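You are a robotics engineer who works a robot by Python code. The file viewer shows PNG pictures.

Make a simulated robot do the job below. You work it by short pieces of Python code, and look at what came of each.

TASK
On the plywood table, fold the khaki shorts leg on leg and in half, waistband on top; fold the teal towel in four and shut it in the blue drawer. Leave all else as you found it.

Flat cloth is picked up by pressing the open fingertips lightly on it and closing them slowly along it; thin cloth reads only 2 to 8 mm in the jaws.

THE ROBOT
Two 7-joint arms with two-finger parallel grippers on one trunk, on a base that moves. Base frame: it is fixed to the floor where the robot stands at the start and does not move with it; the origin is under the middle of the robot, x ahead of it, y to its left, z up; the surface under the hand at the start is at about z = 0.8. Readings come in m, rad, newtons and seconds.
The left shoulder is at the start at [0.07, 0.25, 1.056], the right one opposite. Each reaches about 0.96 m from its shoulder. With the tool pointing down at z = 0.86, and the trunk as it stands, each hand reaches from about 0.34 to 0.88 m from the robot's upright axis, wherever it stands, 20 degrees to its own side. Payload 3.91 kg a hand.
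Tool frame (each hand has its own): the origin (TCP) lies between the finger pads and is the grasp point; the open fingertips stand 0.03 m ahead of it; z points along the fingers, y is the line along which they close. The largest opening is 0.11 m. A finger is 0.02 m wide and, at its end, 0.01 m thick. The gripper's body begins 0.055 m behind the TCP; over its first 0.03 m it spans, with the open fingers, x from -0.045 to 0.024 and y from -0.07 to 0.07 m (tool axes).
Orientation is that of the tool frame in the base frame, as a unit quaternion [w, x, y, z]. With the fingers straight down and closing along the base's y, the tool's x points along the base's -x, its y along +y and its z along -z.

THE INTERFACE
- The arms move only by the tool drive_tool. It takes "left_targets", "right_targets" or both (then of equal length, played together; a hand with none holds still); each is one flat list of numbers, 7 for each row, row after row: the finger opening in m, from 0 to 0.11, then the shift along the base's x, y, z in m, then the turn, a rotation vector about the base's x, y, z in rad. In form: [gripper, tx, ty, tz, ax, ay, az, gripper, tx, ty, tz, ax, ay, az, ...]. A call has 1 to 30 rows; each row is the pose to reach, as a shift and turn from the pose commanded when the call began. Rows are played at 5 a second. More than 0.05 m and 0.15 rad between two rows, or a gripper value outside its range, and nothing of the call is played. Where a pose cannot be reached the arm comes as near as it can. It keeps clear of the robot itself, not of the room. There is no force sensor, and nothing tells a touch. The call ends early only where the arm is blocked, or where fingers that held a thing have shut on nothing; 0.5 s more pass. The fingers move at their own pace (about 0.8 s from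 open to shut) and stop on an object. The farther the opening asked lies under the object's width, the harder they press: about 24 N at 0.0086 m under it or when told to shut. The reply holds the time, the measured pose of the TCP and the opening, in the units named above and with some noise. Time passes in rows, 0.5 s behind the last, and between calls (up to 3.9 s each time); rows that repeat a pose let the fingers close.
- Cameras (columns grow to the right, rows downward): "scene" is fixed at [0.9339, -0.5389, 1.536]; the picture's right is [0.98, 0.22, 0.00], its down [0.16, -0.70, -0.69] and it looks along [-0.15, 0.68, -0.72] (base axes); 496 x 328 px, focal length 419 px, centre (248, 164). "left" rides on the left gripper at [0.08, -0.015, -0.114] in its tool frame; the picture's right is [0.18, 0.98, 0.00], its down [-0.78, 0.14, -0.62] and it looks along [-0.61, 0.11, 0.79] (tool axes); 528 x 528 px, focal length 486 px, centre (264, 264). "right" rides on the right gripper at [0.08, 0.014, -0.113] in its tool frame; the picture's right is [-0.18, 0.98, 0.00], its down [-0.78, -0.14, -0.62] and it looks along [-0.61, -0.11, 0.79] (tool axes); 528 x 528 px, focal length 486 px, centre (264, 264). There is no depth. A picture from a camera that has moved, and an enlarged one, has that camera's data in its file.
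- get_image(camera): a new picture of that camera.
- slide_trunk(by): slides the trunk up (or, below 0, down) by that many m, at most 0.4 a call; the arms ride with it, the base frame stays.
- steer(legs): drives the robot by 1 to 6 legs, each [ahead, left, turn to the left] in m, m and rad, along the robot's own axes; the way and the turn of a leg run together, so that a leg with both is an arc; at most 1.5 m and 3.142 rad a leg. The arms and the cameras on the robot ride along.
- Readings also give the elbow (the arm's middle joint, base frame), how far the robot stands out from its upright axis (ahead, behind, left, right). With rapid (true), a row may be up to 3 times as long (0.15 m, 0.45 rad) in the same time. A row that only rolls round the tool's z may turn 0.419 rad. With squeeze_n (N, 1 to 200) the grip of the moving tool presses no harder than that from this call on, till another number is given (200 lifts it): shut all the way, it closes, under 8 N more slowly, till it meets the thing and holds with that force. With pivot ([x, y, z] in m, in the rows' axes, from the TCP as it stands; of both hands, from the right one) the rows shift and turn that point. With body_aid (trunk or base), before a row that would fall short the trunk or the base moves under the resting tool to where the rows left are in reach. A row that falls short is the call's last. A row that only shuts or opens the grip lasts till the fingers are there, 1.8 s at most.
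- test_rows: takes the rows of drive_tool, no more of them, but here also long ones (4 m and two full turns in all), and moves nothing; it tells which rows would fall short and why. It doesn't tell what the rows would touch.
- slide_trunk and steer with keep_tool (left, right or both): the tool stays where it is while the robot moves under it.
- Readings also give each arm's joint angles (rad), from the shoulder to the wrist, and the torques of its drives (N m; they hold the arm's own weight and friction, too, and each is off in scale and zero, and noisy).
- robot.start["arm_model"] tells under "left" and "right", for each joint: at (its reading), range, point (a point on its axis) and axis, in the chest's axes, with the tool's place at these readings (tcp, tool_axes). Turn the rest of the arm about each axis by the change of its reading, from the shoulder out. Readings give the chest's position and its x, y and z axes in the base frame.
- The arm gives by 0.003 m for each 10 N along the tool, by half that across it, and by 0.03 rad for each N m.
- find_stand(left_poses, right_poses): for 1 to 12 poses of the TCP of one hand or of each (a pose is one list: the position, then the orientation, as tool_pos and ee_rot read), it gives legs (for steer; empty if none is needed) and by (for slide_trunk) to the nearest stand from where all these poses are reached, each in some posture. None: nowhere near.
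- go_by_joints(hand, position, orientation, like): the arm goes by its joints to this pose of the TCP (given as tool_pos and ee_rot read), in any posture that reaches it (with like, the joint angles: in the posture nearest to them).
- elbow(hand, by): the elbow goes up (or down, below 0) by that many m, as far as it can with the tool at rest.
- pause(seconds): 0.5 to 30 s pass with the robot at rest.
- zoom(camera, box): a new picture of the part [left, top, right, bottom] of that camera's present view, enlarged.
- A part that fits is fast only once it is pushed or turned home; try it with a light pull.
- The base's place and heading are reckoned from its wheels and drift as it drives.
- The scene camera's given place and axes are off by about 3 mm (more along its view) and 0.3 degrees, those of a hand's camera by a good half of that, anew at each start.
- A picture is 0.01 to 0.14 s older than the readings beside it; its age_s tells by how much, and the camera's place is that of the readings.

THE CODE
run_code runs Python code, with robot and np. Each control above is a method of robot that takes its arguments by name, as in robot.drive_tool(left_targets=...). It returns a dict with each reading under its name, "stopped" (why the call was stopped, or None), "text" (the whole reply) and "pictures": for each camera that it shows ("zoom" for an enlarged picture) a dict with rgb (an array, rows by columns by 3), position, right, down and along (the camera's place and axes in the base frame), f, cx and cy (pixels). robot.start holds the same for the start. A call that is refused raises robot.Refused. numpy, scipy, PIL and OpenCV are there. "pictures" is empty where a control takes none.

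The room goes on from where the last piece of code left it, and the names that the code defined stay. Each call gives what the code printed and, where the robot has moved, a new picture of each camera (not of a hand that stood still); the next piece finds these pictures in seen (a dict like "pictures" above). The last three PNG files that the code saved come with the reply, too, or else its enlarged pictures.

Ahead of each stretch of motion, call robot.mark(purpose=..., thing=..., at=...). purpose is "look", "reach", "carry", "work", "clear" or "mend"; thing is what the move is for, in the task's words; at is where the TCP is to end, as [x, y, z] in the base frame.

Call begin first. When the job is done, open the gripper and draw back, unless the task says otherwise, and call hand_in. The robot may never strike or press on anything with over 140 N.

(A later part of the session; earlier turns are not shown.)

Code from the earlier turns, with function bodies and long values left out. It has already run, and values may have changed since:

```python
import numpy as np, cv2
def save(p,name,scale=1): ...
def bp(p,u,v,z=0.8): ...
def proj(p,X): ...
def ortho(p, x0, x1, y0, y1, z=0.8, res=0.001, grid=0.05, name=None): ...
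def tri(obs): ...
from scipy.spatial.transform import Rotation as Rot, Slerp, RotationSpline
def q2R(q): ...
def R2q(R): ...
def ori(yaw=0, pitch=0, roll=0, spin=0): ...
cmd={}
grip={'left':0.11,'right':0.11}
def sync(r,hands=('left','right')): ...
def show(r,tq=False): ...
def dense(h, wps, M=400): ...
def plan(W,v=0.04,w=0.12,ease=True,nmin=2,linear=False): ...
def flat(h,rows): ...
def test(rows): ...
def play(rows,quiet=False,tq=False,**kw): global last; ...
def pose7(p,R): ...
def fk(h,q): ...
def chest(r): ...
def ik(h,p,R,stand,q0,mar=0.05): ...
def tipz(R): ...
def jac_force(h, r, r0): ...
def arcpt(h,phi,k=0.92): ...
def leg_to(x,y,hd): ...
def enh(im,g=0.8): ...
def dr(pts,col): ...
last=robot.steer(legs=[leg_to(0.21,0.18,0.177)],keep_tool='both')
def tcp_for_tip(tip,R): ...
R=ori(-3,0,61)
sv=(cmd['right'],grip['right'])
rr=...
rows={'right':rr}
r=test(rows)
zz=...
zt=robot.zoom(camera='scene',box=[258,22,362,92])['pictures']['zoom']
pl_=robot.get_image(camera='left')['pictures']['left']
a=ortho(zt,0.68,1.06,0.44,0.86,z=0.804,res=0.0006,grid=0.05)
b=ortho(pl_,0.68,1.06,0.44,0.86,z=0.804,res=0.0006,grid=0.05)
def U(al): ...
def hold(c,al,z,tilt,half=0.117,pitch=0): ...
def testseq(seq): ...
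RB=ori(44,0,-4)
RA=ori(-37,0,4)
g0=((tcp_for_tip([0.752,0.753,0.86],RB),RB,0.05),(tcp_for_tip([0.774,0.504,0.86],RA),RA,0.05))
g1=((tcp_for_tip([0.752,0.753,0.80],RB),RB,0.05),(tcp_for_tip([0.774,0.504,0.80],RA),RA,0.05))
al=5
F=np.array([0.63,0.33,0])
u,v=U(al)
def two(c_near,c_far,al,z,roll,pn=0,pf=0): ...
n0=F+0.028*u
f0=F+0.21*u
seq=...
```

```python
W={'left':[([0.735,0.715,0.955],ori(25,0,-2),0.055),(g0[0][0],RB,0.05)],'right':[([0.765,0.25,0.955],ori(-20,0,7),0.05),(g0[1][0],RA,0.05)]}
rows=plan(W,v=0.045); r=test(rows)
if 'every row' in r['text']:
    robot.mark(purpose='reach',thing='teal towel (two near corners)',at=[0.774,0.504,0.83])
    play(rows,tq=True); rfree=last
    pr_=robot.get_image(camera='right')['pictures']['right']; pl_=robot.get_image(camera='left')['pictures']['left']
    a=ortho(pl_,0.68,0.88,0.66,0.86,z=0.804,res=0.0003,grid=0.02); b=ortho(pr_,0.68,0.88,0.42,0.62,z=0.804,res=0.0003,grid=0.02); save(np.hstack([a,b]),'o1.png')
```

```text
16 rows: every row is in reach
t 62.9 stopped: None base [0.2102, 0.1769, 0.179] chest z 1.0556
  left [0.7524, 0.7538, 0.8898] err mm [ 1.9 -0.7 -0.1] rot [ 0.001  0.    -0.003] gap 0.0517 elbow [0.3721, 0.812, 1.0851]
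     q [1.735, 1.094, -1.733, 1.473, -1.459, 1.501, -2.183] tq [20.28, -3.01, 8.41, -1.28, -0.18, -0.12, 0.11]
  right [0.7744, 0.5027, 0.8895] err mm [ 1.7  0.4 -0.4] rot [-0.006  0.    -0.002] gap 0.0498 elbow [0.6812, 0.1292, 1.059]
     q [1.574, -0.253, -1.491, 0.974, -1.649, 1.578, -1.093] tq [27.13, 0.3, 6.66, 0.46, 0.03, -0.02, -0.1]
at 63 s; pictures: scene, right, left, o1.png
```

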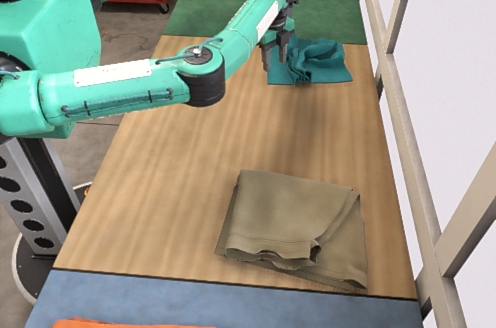

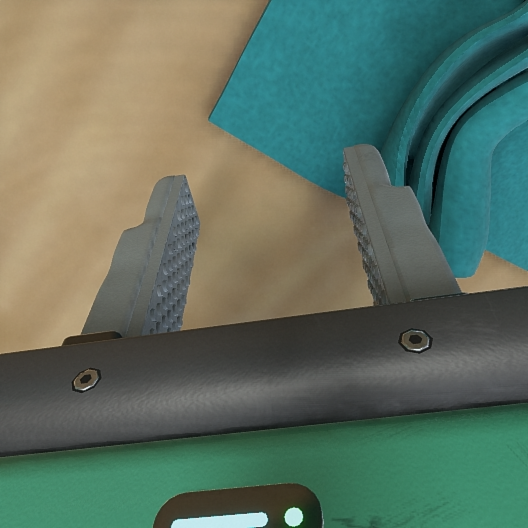

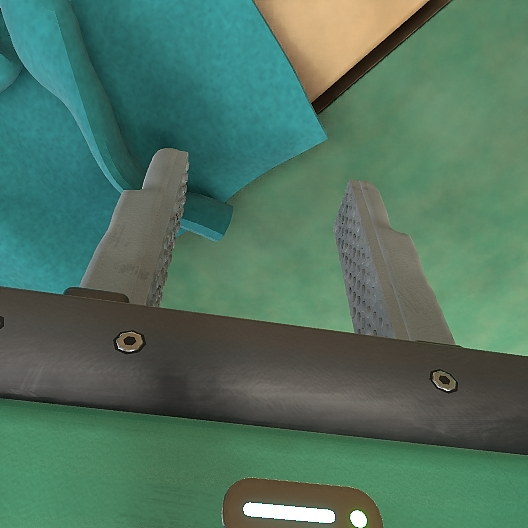

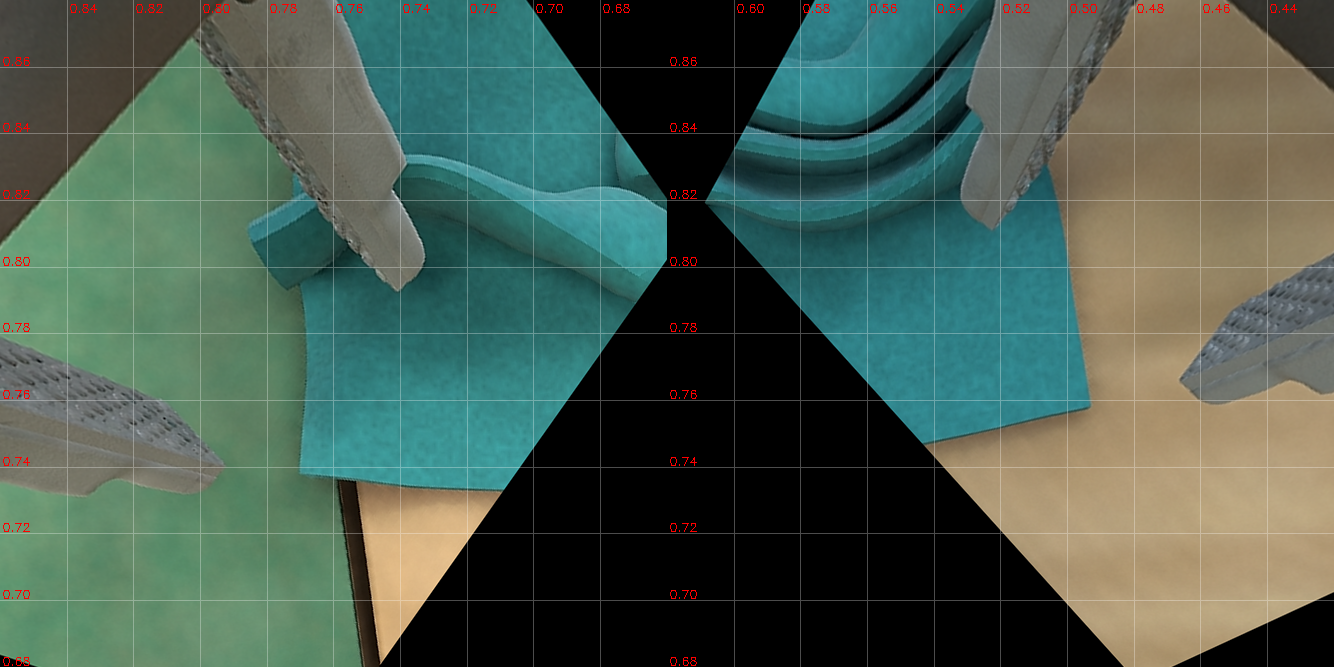

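```python
dB=np.array([0.67,-0.742,0]); dA=np.array([0.565,0.825,0]); B=np.array([0.7365,0.7705,0]); A=np.array([0.7565,0.4932,0])
RB=ori(42,0,-3); RA=ori(-34.5,0,3.7)
tB=B+0.021*dB; tA=A+0.021*dA
W={'left':[(tcp_for_tip(tB+[0,0,0.82],RB),RB,0.048),(tcp_for_tip(tB+[0,0,0.8015],RB),RB,0.048)],'right':[(tcp_for_tip(tA+[0,0,0.82],RA),RA,0.048),(tcp_for_tip(tA+[0,0,0.7995],RA),RA,0.048)]}
play(plan(W,v=0.025),tq=True)
for h in('left','right'): print(h,jac_force(h,last,rfree))
```

```text
t 63.9 stopped: None base [0.2102, 0.1769, 0.179] chest z 1.0543
  left [0.7509, 0.7551, 0.8351] err mm [ 1.4 -1.   3.6] rot [-0.004 -0.009 -0.   ] gap 0.0486 elbow [0.375, 0.812, 1.0711]
     q [1.676, 1.089, -1.791, 1.47, -1.48, 1.396, -2.218] tq [16.1, -2.23, 6.05, 0.06, -0.01, 0.11, 0.12]
  right [0.7679, 0.5089, 0.8331] err mm [ 0.6 -0.   3.7] rot [-0.002 -0.002 -0.005] gap 0.0497 elbow [0.676, 0.1358, 1.0279]
     q [1.499, -0.272, -1.545, 0.955, -1.686, 1.51, -1.131] tq [23.05, -1.68, 4.56, 0.17, 0.13, 0.06, -0.08]
left [3.5 1.6 5.5]
right [ 0.5 -3.4  8. ]
at 64 s; pictures: scene, right, left
```

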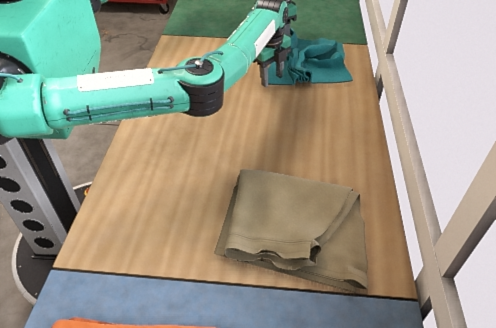

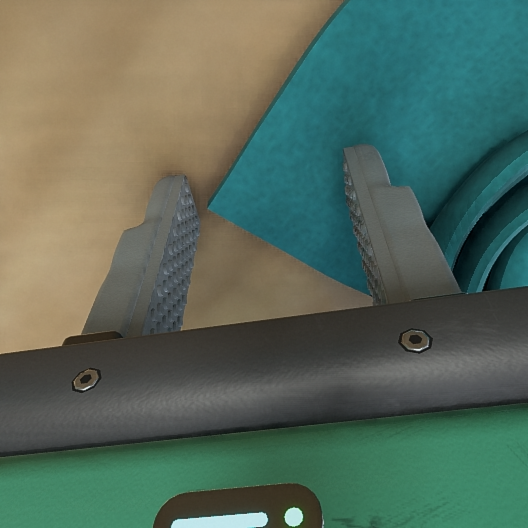

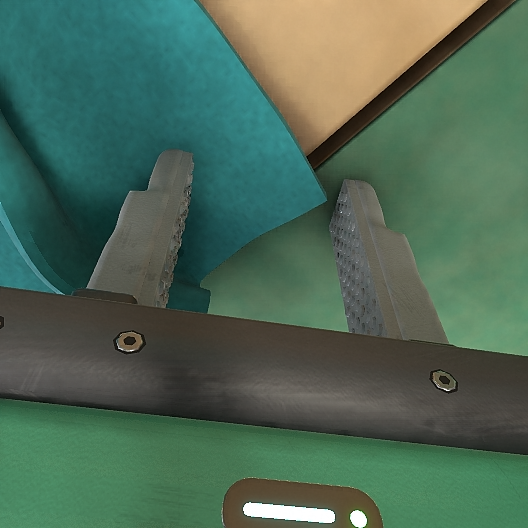

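```python
L=[];Rr=[]
for g,ro in zip([0.042,0.035,0.028,0.021,0.014,0.007,0.0,0.0],[4,4.5,5.5,6.5,7,7,7,7]):
    ge=max(g,0.006)
    R=ori(-34.5,0,ro); Rr.append((tcp_for_tip(tA+dA*(0.048-ge)/2*0.8+[0,0,0.805-(ge/2+0.005)*np.sin(np.radians(ro))-0.0035],R),R,g))
    R=ori(42,0,-(ro-1)); L.append((tcp_for_tip(tB+[0,0,0.8065-(ge/2+0.005)*np.sin(np.radians(ro-1))-0.004],R),R,g))
play({'left':L,'right':Rr},tq=True)
robot.mark(purpose='work',thing='teal towel (lift by two corners to open its pleats)',at=[0.68,0.22,1.30])
RL=ori(44,0,-9); RR=ori(-37,0,9)
play(plan({'left':[(tcp_for_tip([0.75,0.745,0.865],RL),RL,0)],'right':[(tcp_for_tip([0.772,0.514,0.865],RR),RR,0)]},v=0.025))
```

```text
t 70.8 stopped: None base [0.2102, 0.1769, 0.179] chest z 1.054
  left [0.7509, 0.7555, 0.8353] err mm [ 2.4 -1.7  3.8] rot [-0.007 -0.01  -0.004] gap 0.0085 elbow [0.3671, 0.8147, 1.0681]
     q [1.662, 1.112, -1.772, 1.473, -1.45, 1.36, -2.246] tq [14.22, -0.74, 4.03, -1.82, -0.74, 0.3, 0.1]
  right [0.7767, 0.5213, 0.8328] err mm [ 0.9 -0.1  2.5] rot [ 0.     0.002 -0.002] gap 0.0048 elbow [0.674, 0.14, 1.027]
     q [1.496, -0.284, -1.543, 0.925, -1.707, 1.454, -1.148] tq [24.69, -1.48, 4.74, 0.48, 0.11, -0.08, -0.06]
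t 72.2 stopped: None base [0.2102, 0.1769, 0.179] chest z 1.054
  left [0.7485, 0.7481, 0.8944] err mm [ 1.8 -0.3 -0.2] rot [ 0.003 -0.003 -0.003] gap 0.0036 elbow [0.3569, 0.8172, 1.0809]
  right [0.7697, 0.5109, 0.895] err mm [0.5 0.6 0.4] rot [-0.005 -0.    -0.004] gap 0.0046 elbow [0.685, 0.12, 1.0608]
at 73 s; pictures: scene, right, left
```

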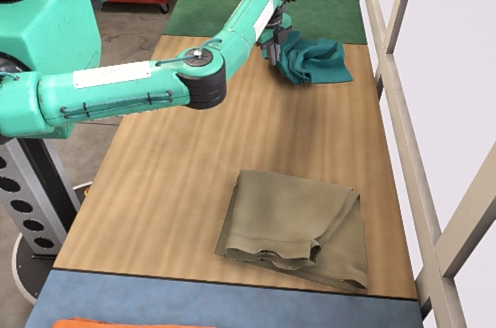

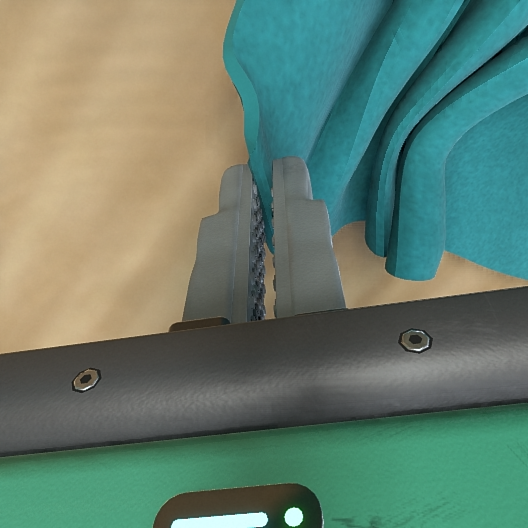

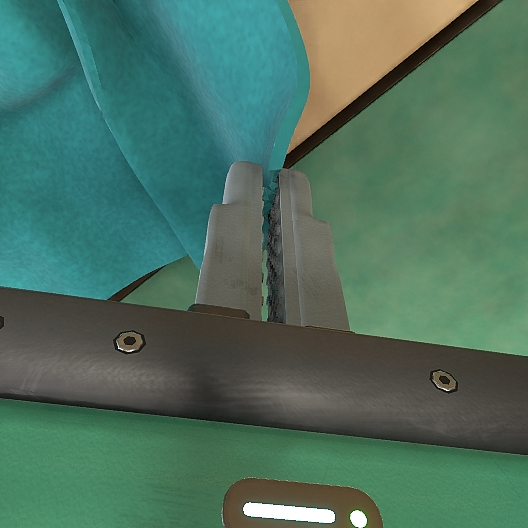

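```python
a=robot.zoom(camera='left',box=[170,90,370,290])['pictures']['zoom']; b=robot.zoom(camera='right',box=[170,90,370,290])['pictures']['zoom']
save(np.hstack([enh(a['rgb']),enh(b['rgb'])]),'z1.png',1.3)
a=robot.zoom(camera='scene',box=[245,10,365,95])['pictures']['zoom']; save(enh(a['rgb']),'z2.png',2.2)
```

```text
at 73 s; pictures: z1.png, z2.png
```

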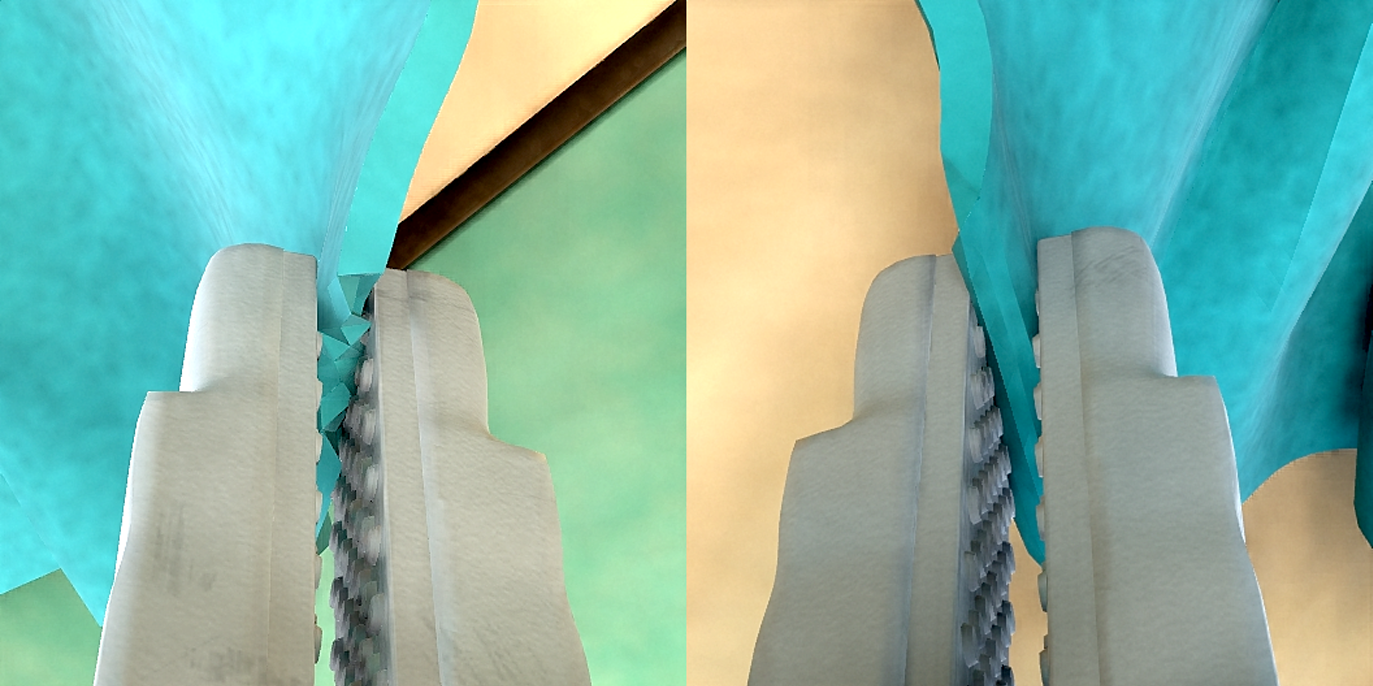

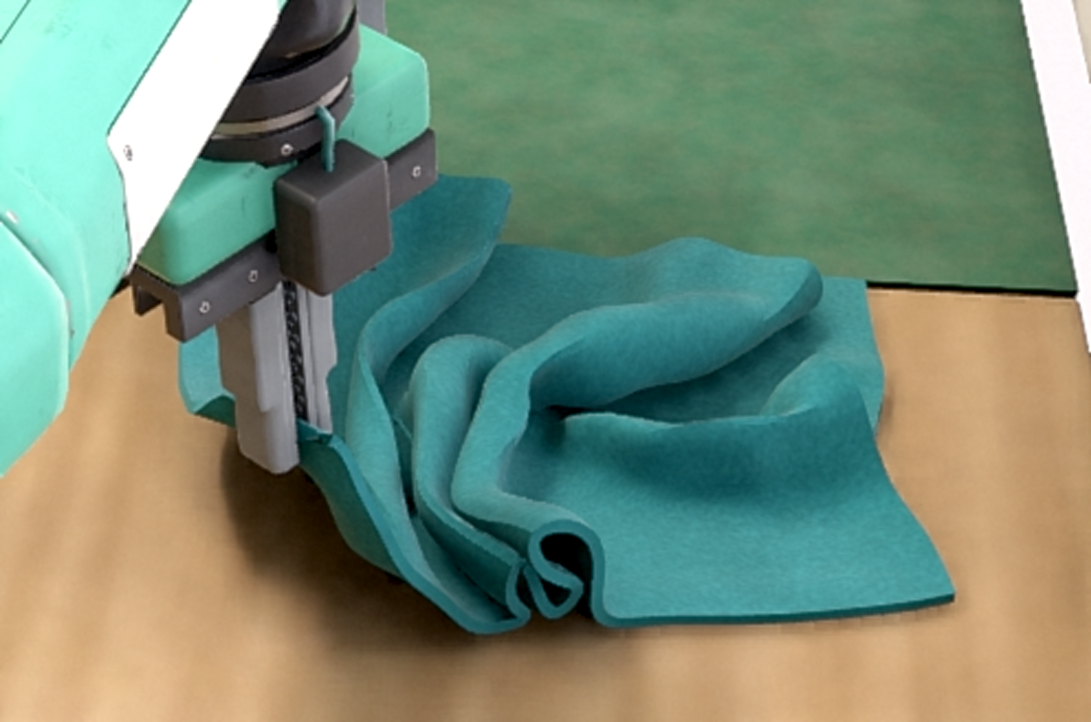

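```python
al=5; F=np.array([0.63,0.335,0]); u,v=U(al)
seq=[hold([0.77,0.61],5,1.0,14,half=0.12),hold([0.73,0.50],5,1.20,20,half=0.121,pitch=7),hold([0.645,0.34],al,1.31,22,half=0.122,pitch=15)]
rows=plan({'left':[s[0] for s in seq],'right':[s[1] for s in seq]},v=0.038); r=test(rows)
if 'every row' in r['text']:
    play(rows)
    zz=robot.zoom(camera='scene',box=[0,0,330,220])['pictures']['zoom']; save(zz,'z1.png',2.4)
```

```text
17 rows: every row is in reach
t 77.6 stopped: None base [0.2102, 0.1769, 0.179] chest z 1.0555
  left [0.6211, 0.4677, 1.3346] err mm [ 2.2 -0.5 -0.2] rot [-0.    -0.002 -0.002] gap 0.0038 elbow [0.3649, 0.754, 1.2628]
  right [0.6423, 0.209, 1.3352] err mm [ 0.8 -0.3  0.4] rot [-0.003  0.005  0.001] gap 0.0046 elbow [0.6091, -0.1698, 1.3152]
at 78 s; pictures: scene, right, left, z1.png
```

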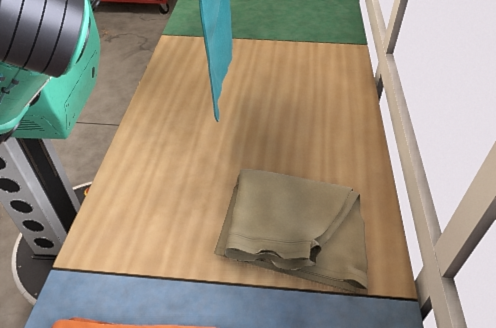

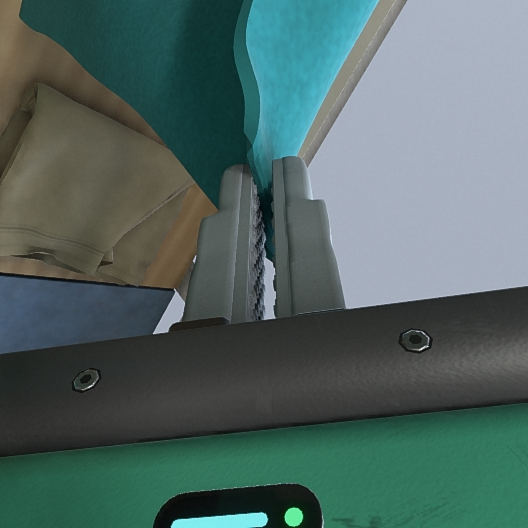

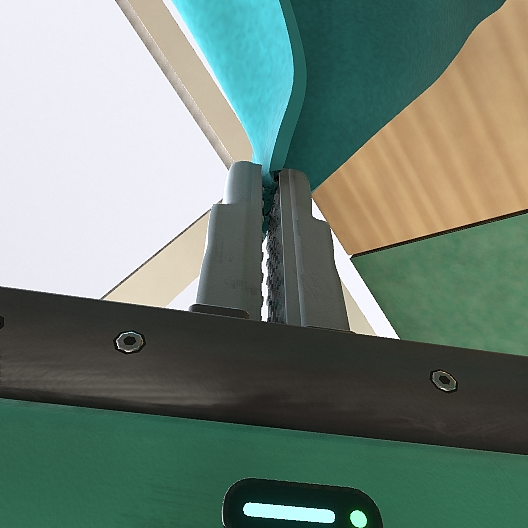

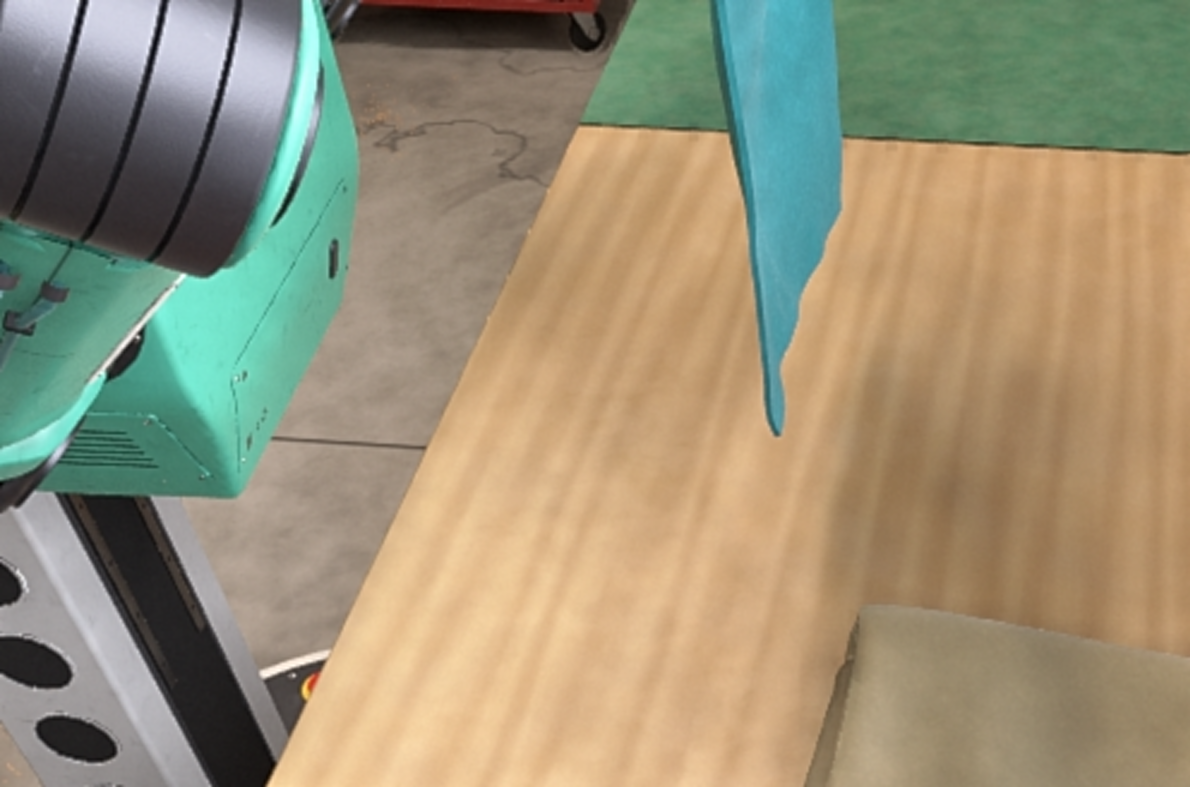

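```python
P5=dict(seen)
print('right low corner',tri([(zz,778/2.4,435/2.4),(P5['right'],20,18)]))
for z in(0.82,0.84,0.86,0.88,0.9): print(z,bp(zz,778/2.4,435/2.4,z).round(3),bp(zz,841/2.4,210/2.4,z).round(3), bp(P5['left'],505,0,z).round(3))
a=robot.zoom(camera='right',box=[0,0,200,200])['pictures']['zoom']; b=robot.zoom(camera='left',box=[328,0,528,200])['pictures']['zoom']
save(np.hstack([enh(b['rgb']),enh(a['rgb'])]),'z1.png',1.2)
```

```text
right low corner (array([0.69563175, 0.18281525, 0.89582153]), [0.0013317388743489692, 0.0013317388743486855])
0.82 [0.669 0.269 0.82 ] [0.64  0.575 0.82 ] [0.691 0.496 0.82 ]
0.84 [0.676 0.247 0.84 ] [0.649 0.544 0.84 ] [0.686 0.494 0.84 ]
0.86 [0.683 0.224 0.86 ] [0.657 0.512 0.86 ] [0.68  0.491 0.86 ]
0.88 [0.691 0.202 0.88 ] [0.665 0.481 0.88 ] [0.675 0.489 0.88 ]
0.9 [0.698 0.179 0.9  ] [0.673 0.45  0.9  ] [0.669 0.486 0.9  ]
at 80 s; pictures: z1.png
```

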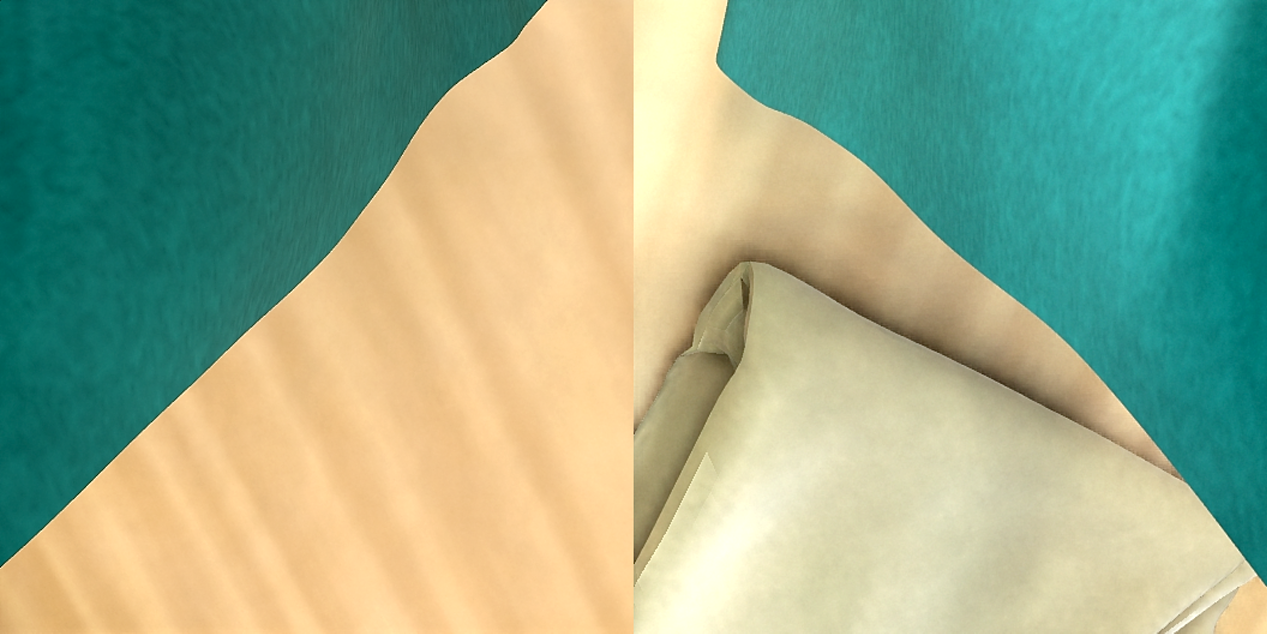

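```python
robot.mark(purpose='work',thing='teal towel (first fold)',at=[0.66,0.21,0.85])
c0=np.array([0.0,0.335-0.63*np.tan(np.radians(al))])
def C(x): return [x,c0[1]+x*np.tan(np.radians(al))]
seq=[hold(C(0.615),al,1.255,20,half=0.124,pitch=9),hold(C(0.635),al,1.215,19,half=0.124,pitch=4),hold(C(0.70),al,1.175,18,half=0.124,pitch=-1),hold(C(0.78),al,1.10,17,half=0.124,pitch=-6),hold(C(0.885),al,0.995,16,half=0.124,pitch=-10)]
rows=plan({'left':[s[0] for s in seq],'right':[s[1] for s in seq]},v=0.028); r=test(rows)
if 'every row' in r['text']:
    play(rows)
    zz=robot.zoom(camera='scene',box=[150,20,390,180])['pictures']['zoom']; save(zz,'z1.png',2.4)
```

```text
18 rows: every row is in reach
t 84.6 stopped: None base [0.2102, 0.1769, 0.179] chest z 1.0559
  left [0.8751, 0.4854, 1.0239] err mm [ 2.2 -1.2 -0.5] rot [-0.004 -0.01  -0.001] gap 0.0036 elbow [0.5339, 0.6859, 1.1569]
  right [0.8961, 0.2272, 1.0237] err mm [ 0.5 -0.7 -0.7] rot [-0.005  0.002  0.003] gap 0.0046 elbow [0.713, -0.1262, 1.1321]
at 85 s; pictures: scene, right, left, z1.png
```

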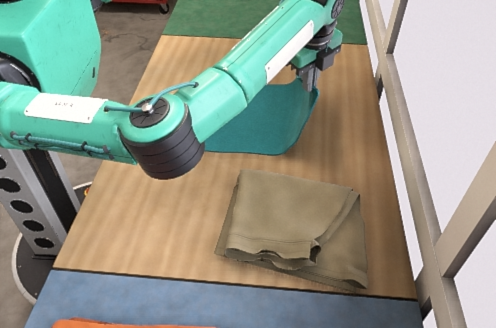

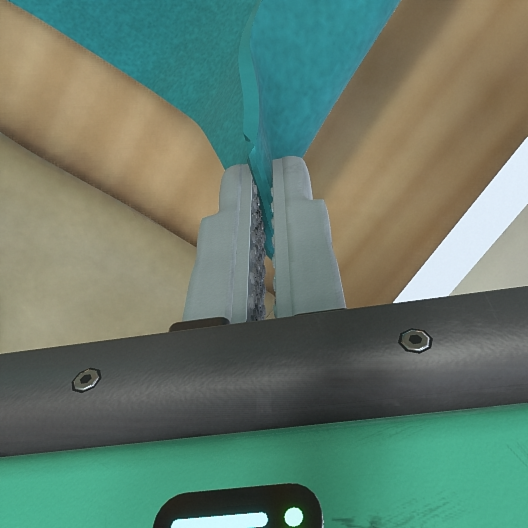

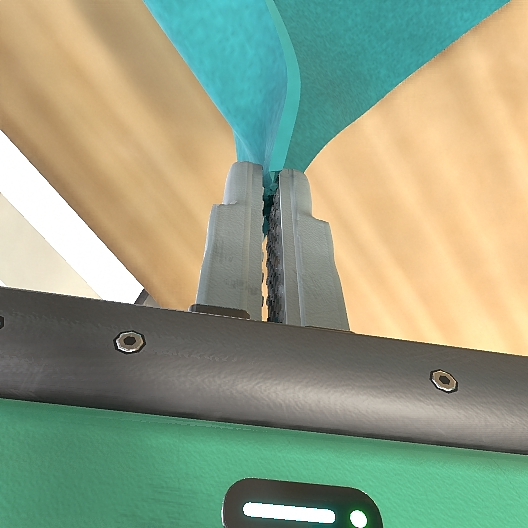

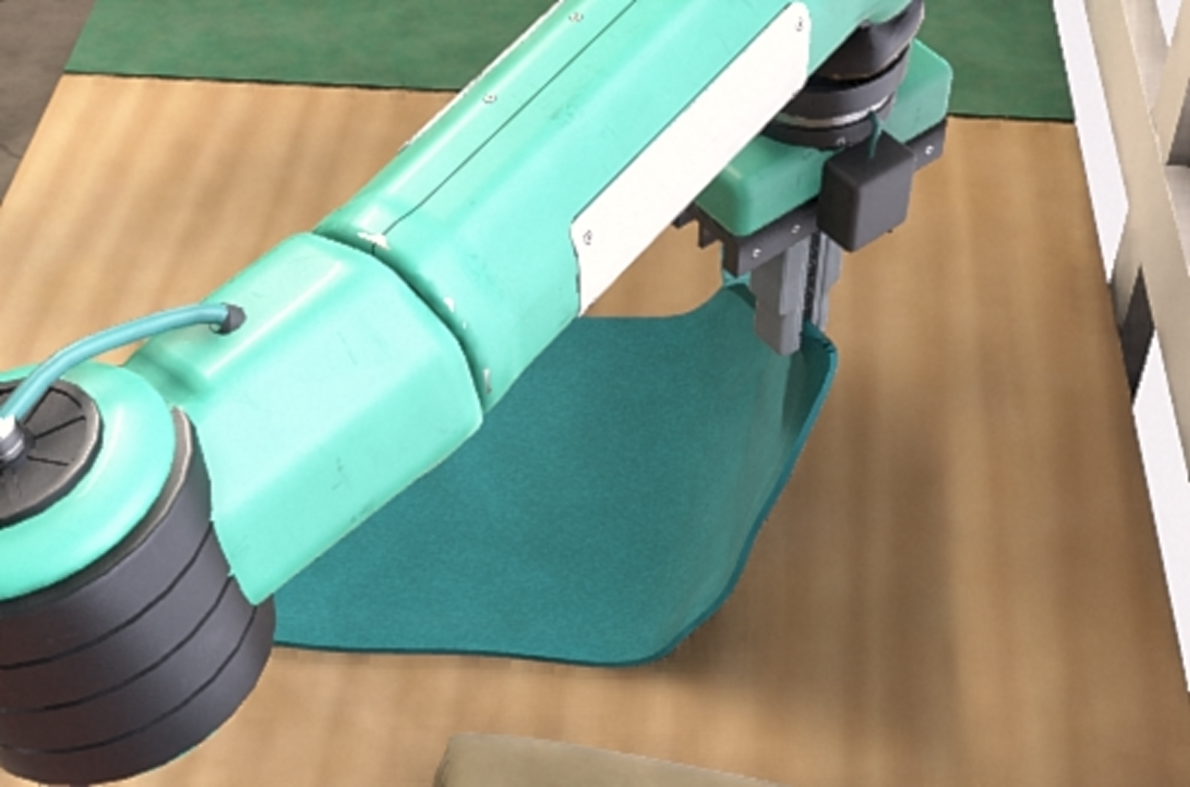

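```python
seq=[hold(C(0.83),al,0.985,18,half=0.124,pitch=-5),hold(C(0.755),al,0.95,22,half=0.124,pitch=0),hold(C(0.69),al,0.885,27,half=0.125,pitch=0)]
rows=plan({'left':[s[0] for s in seq],'right':[s[1] for s in seq]},v=0.03); r=test(rows)
if 'every row' in r['text']:
    play(rows)
    zz=robot.zoom(camera='scene',box=[130,20,370,180])['pictures']['zoom']; save(zz,'z1.png',2.4)
    ortho(zz,0.55,0.95,0.1,0.6,z=0.803,res=0.0005,grid=0.05,name='o1.png')
```

```text
10 rows: every row is in reach
t 88.1 stopped: None base [0.2102, 0.1769, 0.179] chest z 1.0572
  left [0.67, 0.4728, 0.9118] err mm [ 1.3 -0.7  0.1] rot [-0.003 -0.005 -0.001] gap 0.0036 elbow [0.365, 0.814, 1.0898]
  right [0.6937, 0.2055, 0.9117] err mm [ 1.6  0.2 -0. ] rot [-0.005  0.006 -0.002] gap 0.0046 elbow [0.6859, -0.2279, 1.085]
at 88 s; pictures: scene, right, left, z1.png, o1.png
```

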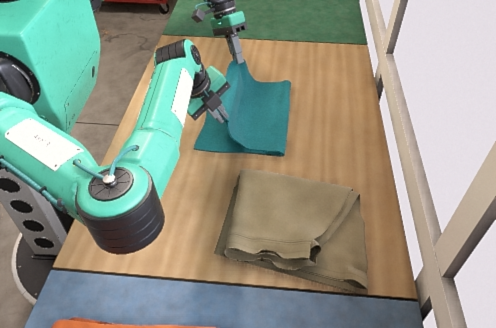

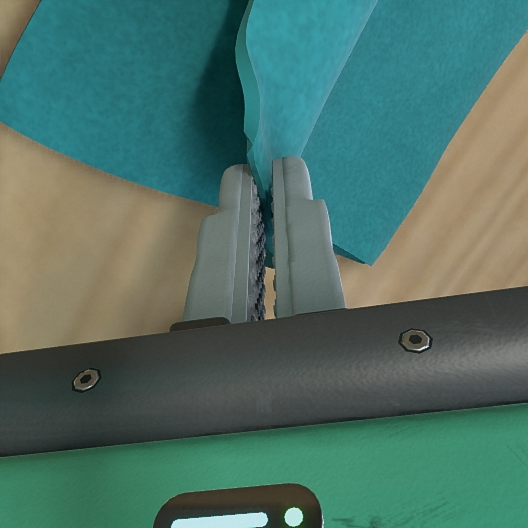

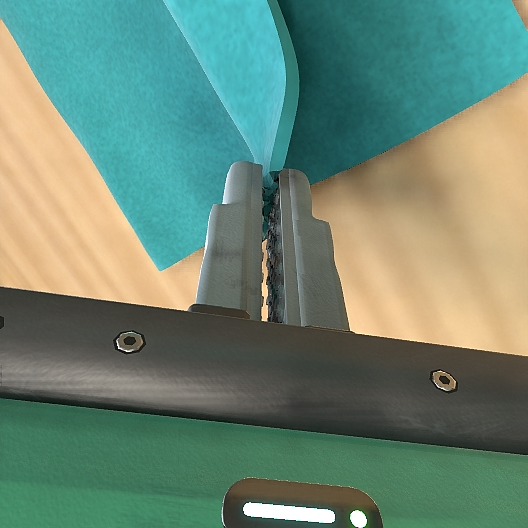

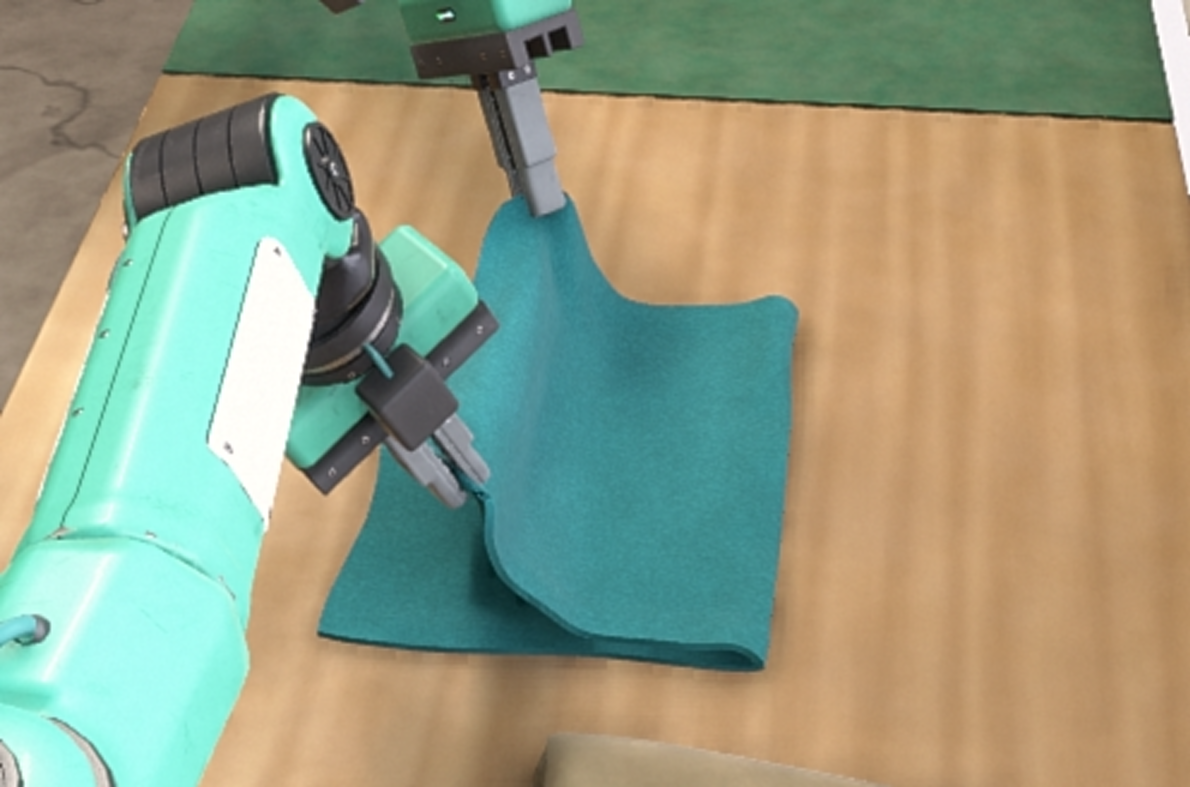

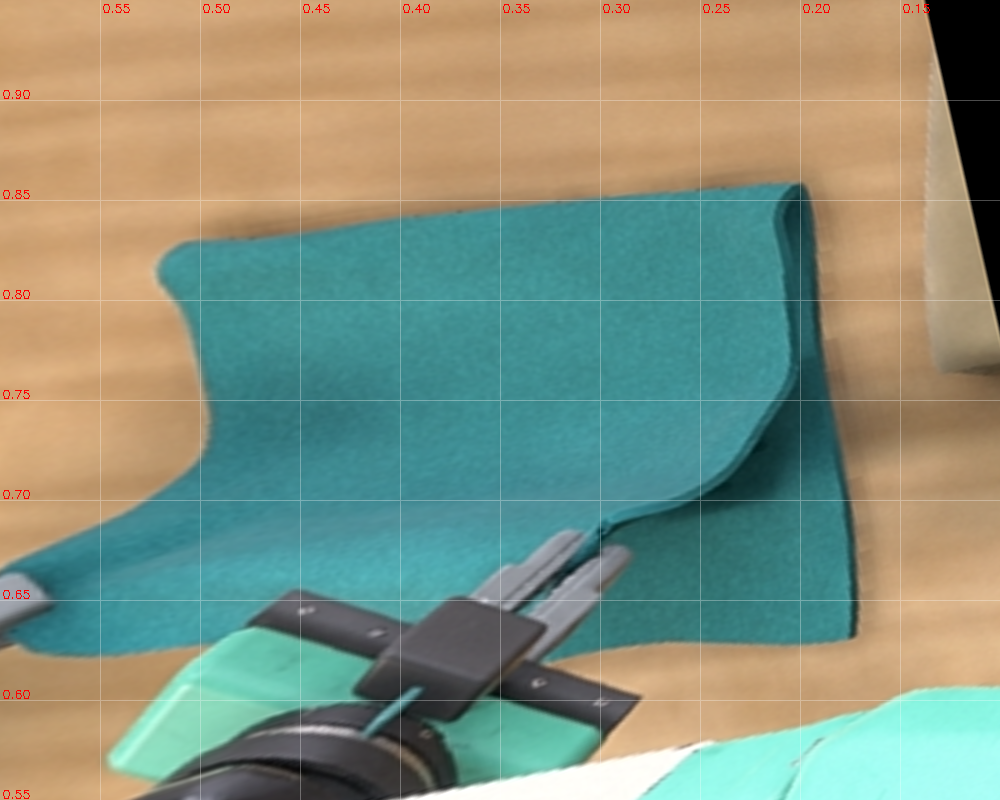

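```python
P6=dict(seen)
a=ortho(P6['left'],0.55,0.90,0.35,0.6,z=0.805,res=0.0004,grid=0.02); b=ortho(P6['right'],0.55,0.90,0.08,0.33,z=0.804,res=0.0004,grid=0.02); save(np.hstack([a,b]),'o1.png')
print(bp(P6['right'],-5,118,0.804),bp(P6['right'],371,264,0.808),bp(P6['left'],161,271,0.81))
print(bp(P6['left'],528,72,0.805),bp(P6['left'],499,0,0.805),bp(P6['left'],528,50,0.805))
```

```text
[0.63355321 0.17823071 0.804     ] [0.85937342 0.20469464 0.808     ] [0.83509449 0.50755959 0.81      ]
[0.60595957 0.47173713 0.805     ] [0.60866879 0.44401422 0.805     ] [0.6041546  0.46425583 0.805     ]
at 88 s; pictures: o1.png
```

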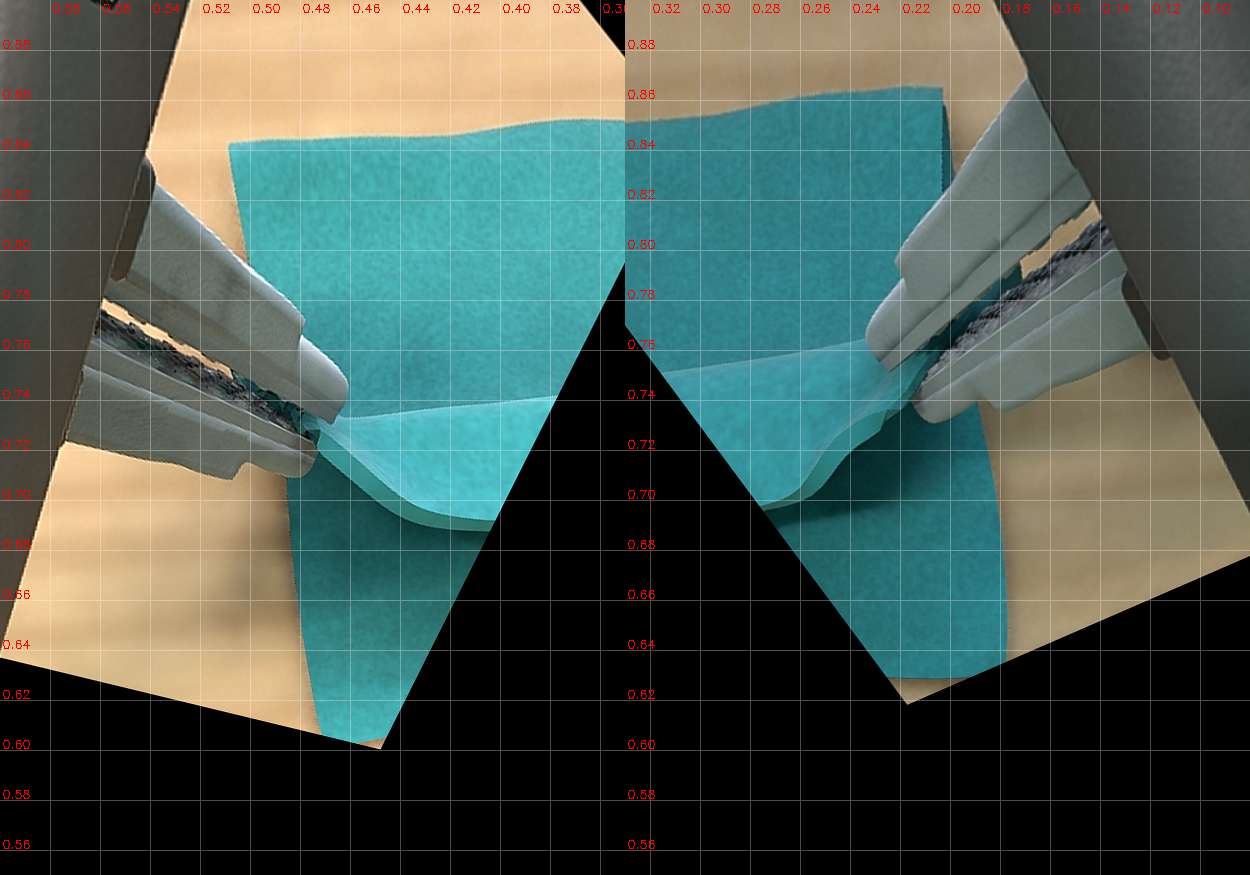

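```python
al=5.4
seq=[hold([0.652,0.329],al,0.846,34,half=0.126),hold([0.635,0.3265],al,0.819,40,half=0.127)]
rows=plan({'left':[s[0] for s in seq],'right':[s[1] for s in seq]},v=0.02); r=test(rows)
if 'every row' in r['text']:
    play(rows,tq=True)
    zz=robot.zoom(camera='scene',box=[150,50,330,170])['pictures']['zoom']; save(zz,'z1.png',2.4)
```

```text
7 rows: every row is in reach
t 90.8 stopped: None base [0.2102, 0.1769, 0.179] chest z 1.0564
  left [0.6103, 0.4644, 0.8425] err mm [ 2.1 -0.8  0.5] rot [ 0.001 -0.003 -0.002] gap 0.0038 elbow [0.2919, 0.8331, 1.047]
     q [1.527, 1.306, -1.773, 2.443, -2.037, 0.763, -1.157] tq [10.87, 0.81, 5.96, 0.97, -0.54, -0.6, 0.11]
  right [0.6358, 0.1856, 0.8423] err mm [1.1 0.4 0.3] rot [-0.005  0.002 -0.001] gap 0.0046 elbow [0.6672, -0.2611, 1.0139]
     q [1.438, 0.763, -1.7, 2.503, -2.445, 1.206, -0.382] tq [19.05, 0.91, 6.03, 1.8, -0.43, -0.13, -0.05]
at 91 s; pictures: scene, right, left, z1.png
```

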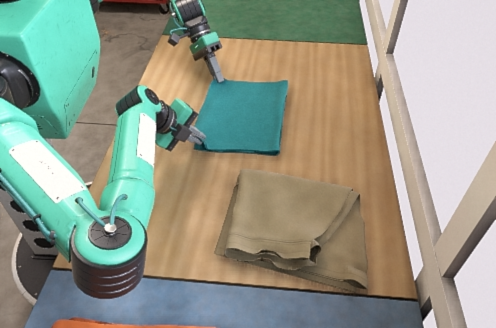

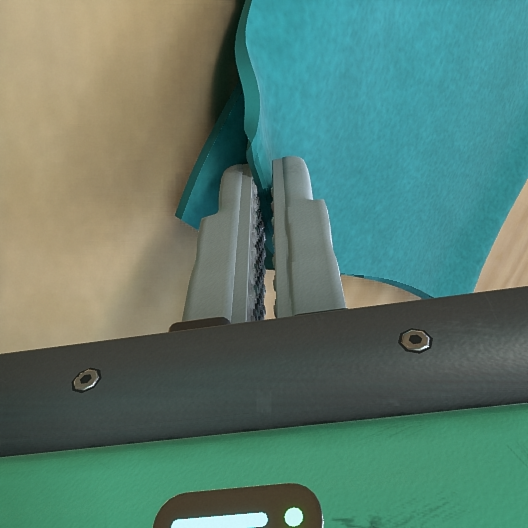

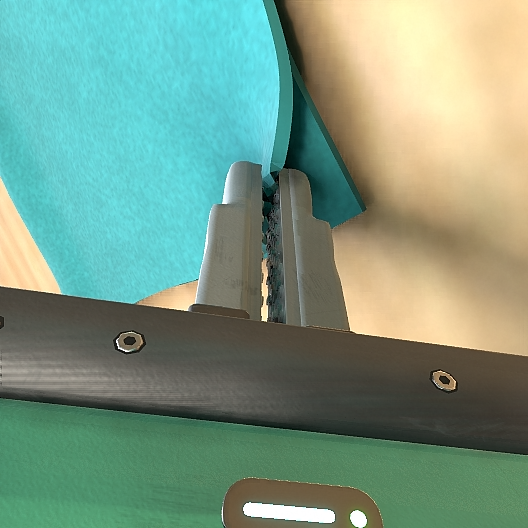

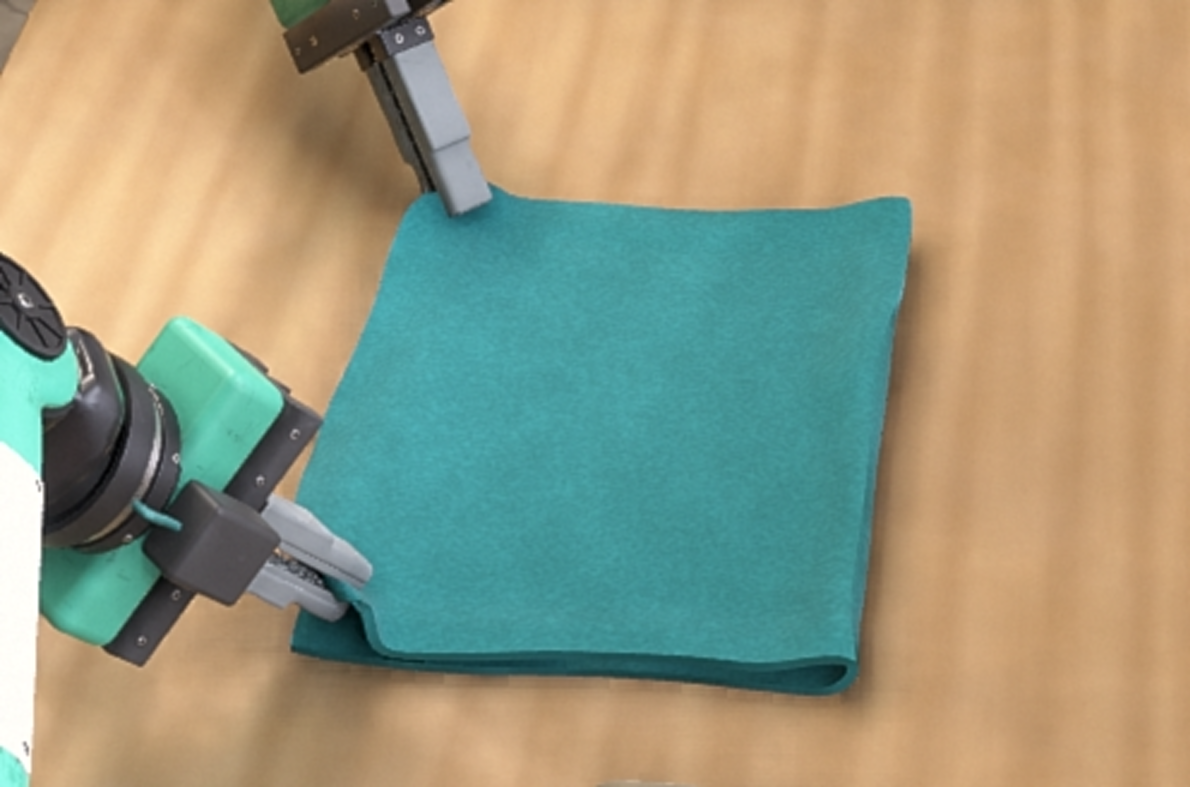

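```python
robot.mark(purpose='clear',thing='teal towel',at=[0.66,0.17,0.92])
def wg(s,g): return ((s[0][0],s[0][1],g),(s[1][0],s[1][1],g))
seq=[wg(hold([0.635,0.3265],al,0.821,39,half=0.128),0.016),wg(hold([0.634,0.3265],al,0.824,37,half=0.130),0.026),wg(hold([0.629,0.326],al,0.825,33,half=0.141),0.028),wg(hold([0.622,0.325],al,0.829,27,half=0.158),0.03),
     wg(hold([0.62,0.325],al,0.845,21,half=0.170),0.034),wg(hold([0.625,0.325],al,0.87,15,half=0.172),0.04),wg(hold([0.63,0.325],al,0.885,11,half=0.17),0.044)]
rows={'left':[s[0] for s in seq],'right':[s[1] for s in seq]}; r=test(rows)
if 'every row' in r['text']:
    play(rows)
    zz=robot.zoom(camera='scene',box=[150,50,330,170])['pictures']['zoom']; save(zz,'z1.png',2.4)
    ortho(zz,0.55,0.95,0.1,0.6,z=0.808,res=0.0005,grid=0.05,name='o1.png')
```

```text
7 rows: every row is in reach
t 92.7 stopped: None base [0.2102, 0.1769, 0.179] chest z 1.0561
  left [0.611, 0.4973, 0.9155] err mm [ 1.4 -0.6  1.1] rot [ 0.001 -0.004 -0.001] gap 0.0437 elbow [0.357, 0.8152, 1.1049]
  right [0.6433, 0.1514, 0.915] err mm [1.  0.1 0.6] rot [-0.001  0.004  0.001] gap 0.0435 elbow [0.677, -0.243, 1.1039]
at 93 s; pictures: scene, right, left, z1.png, o1.png
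```

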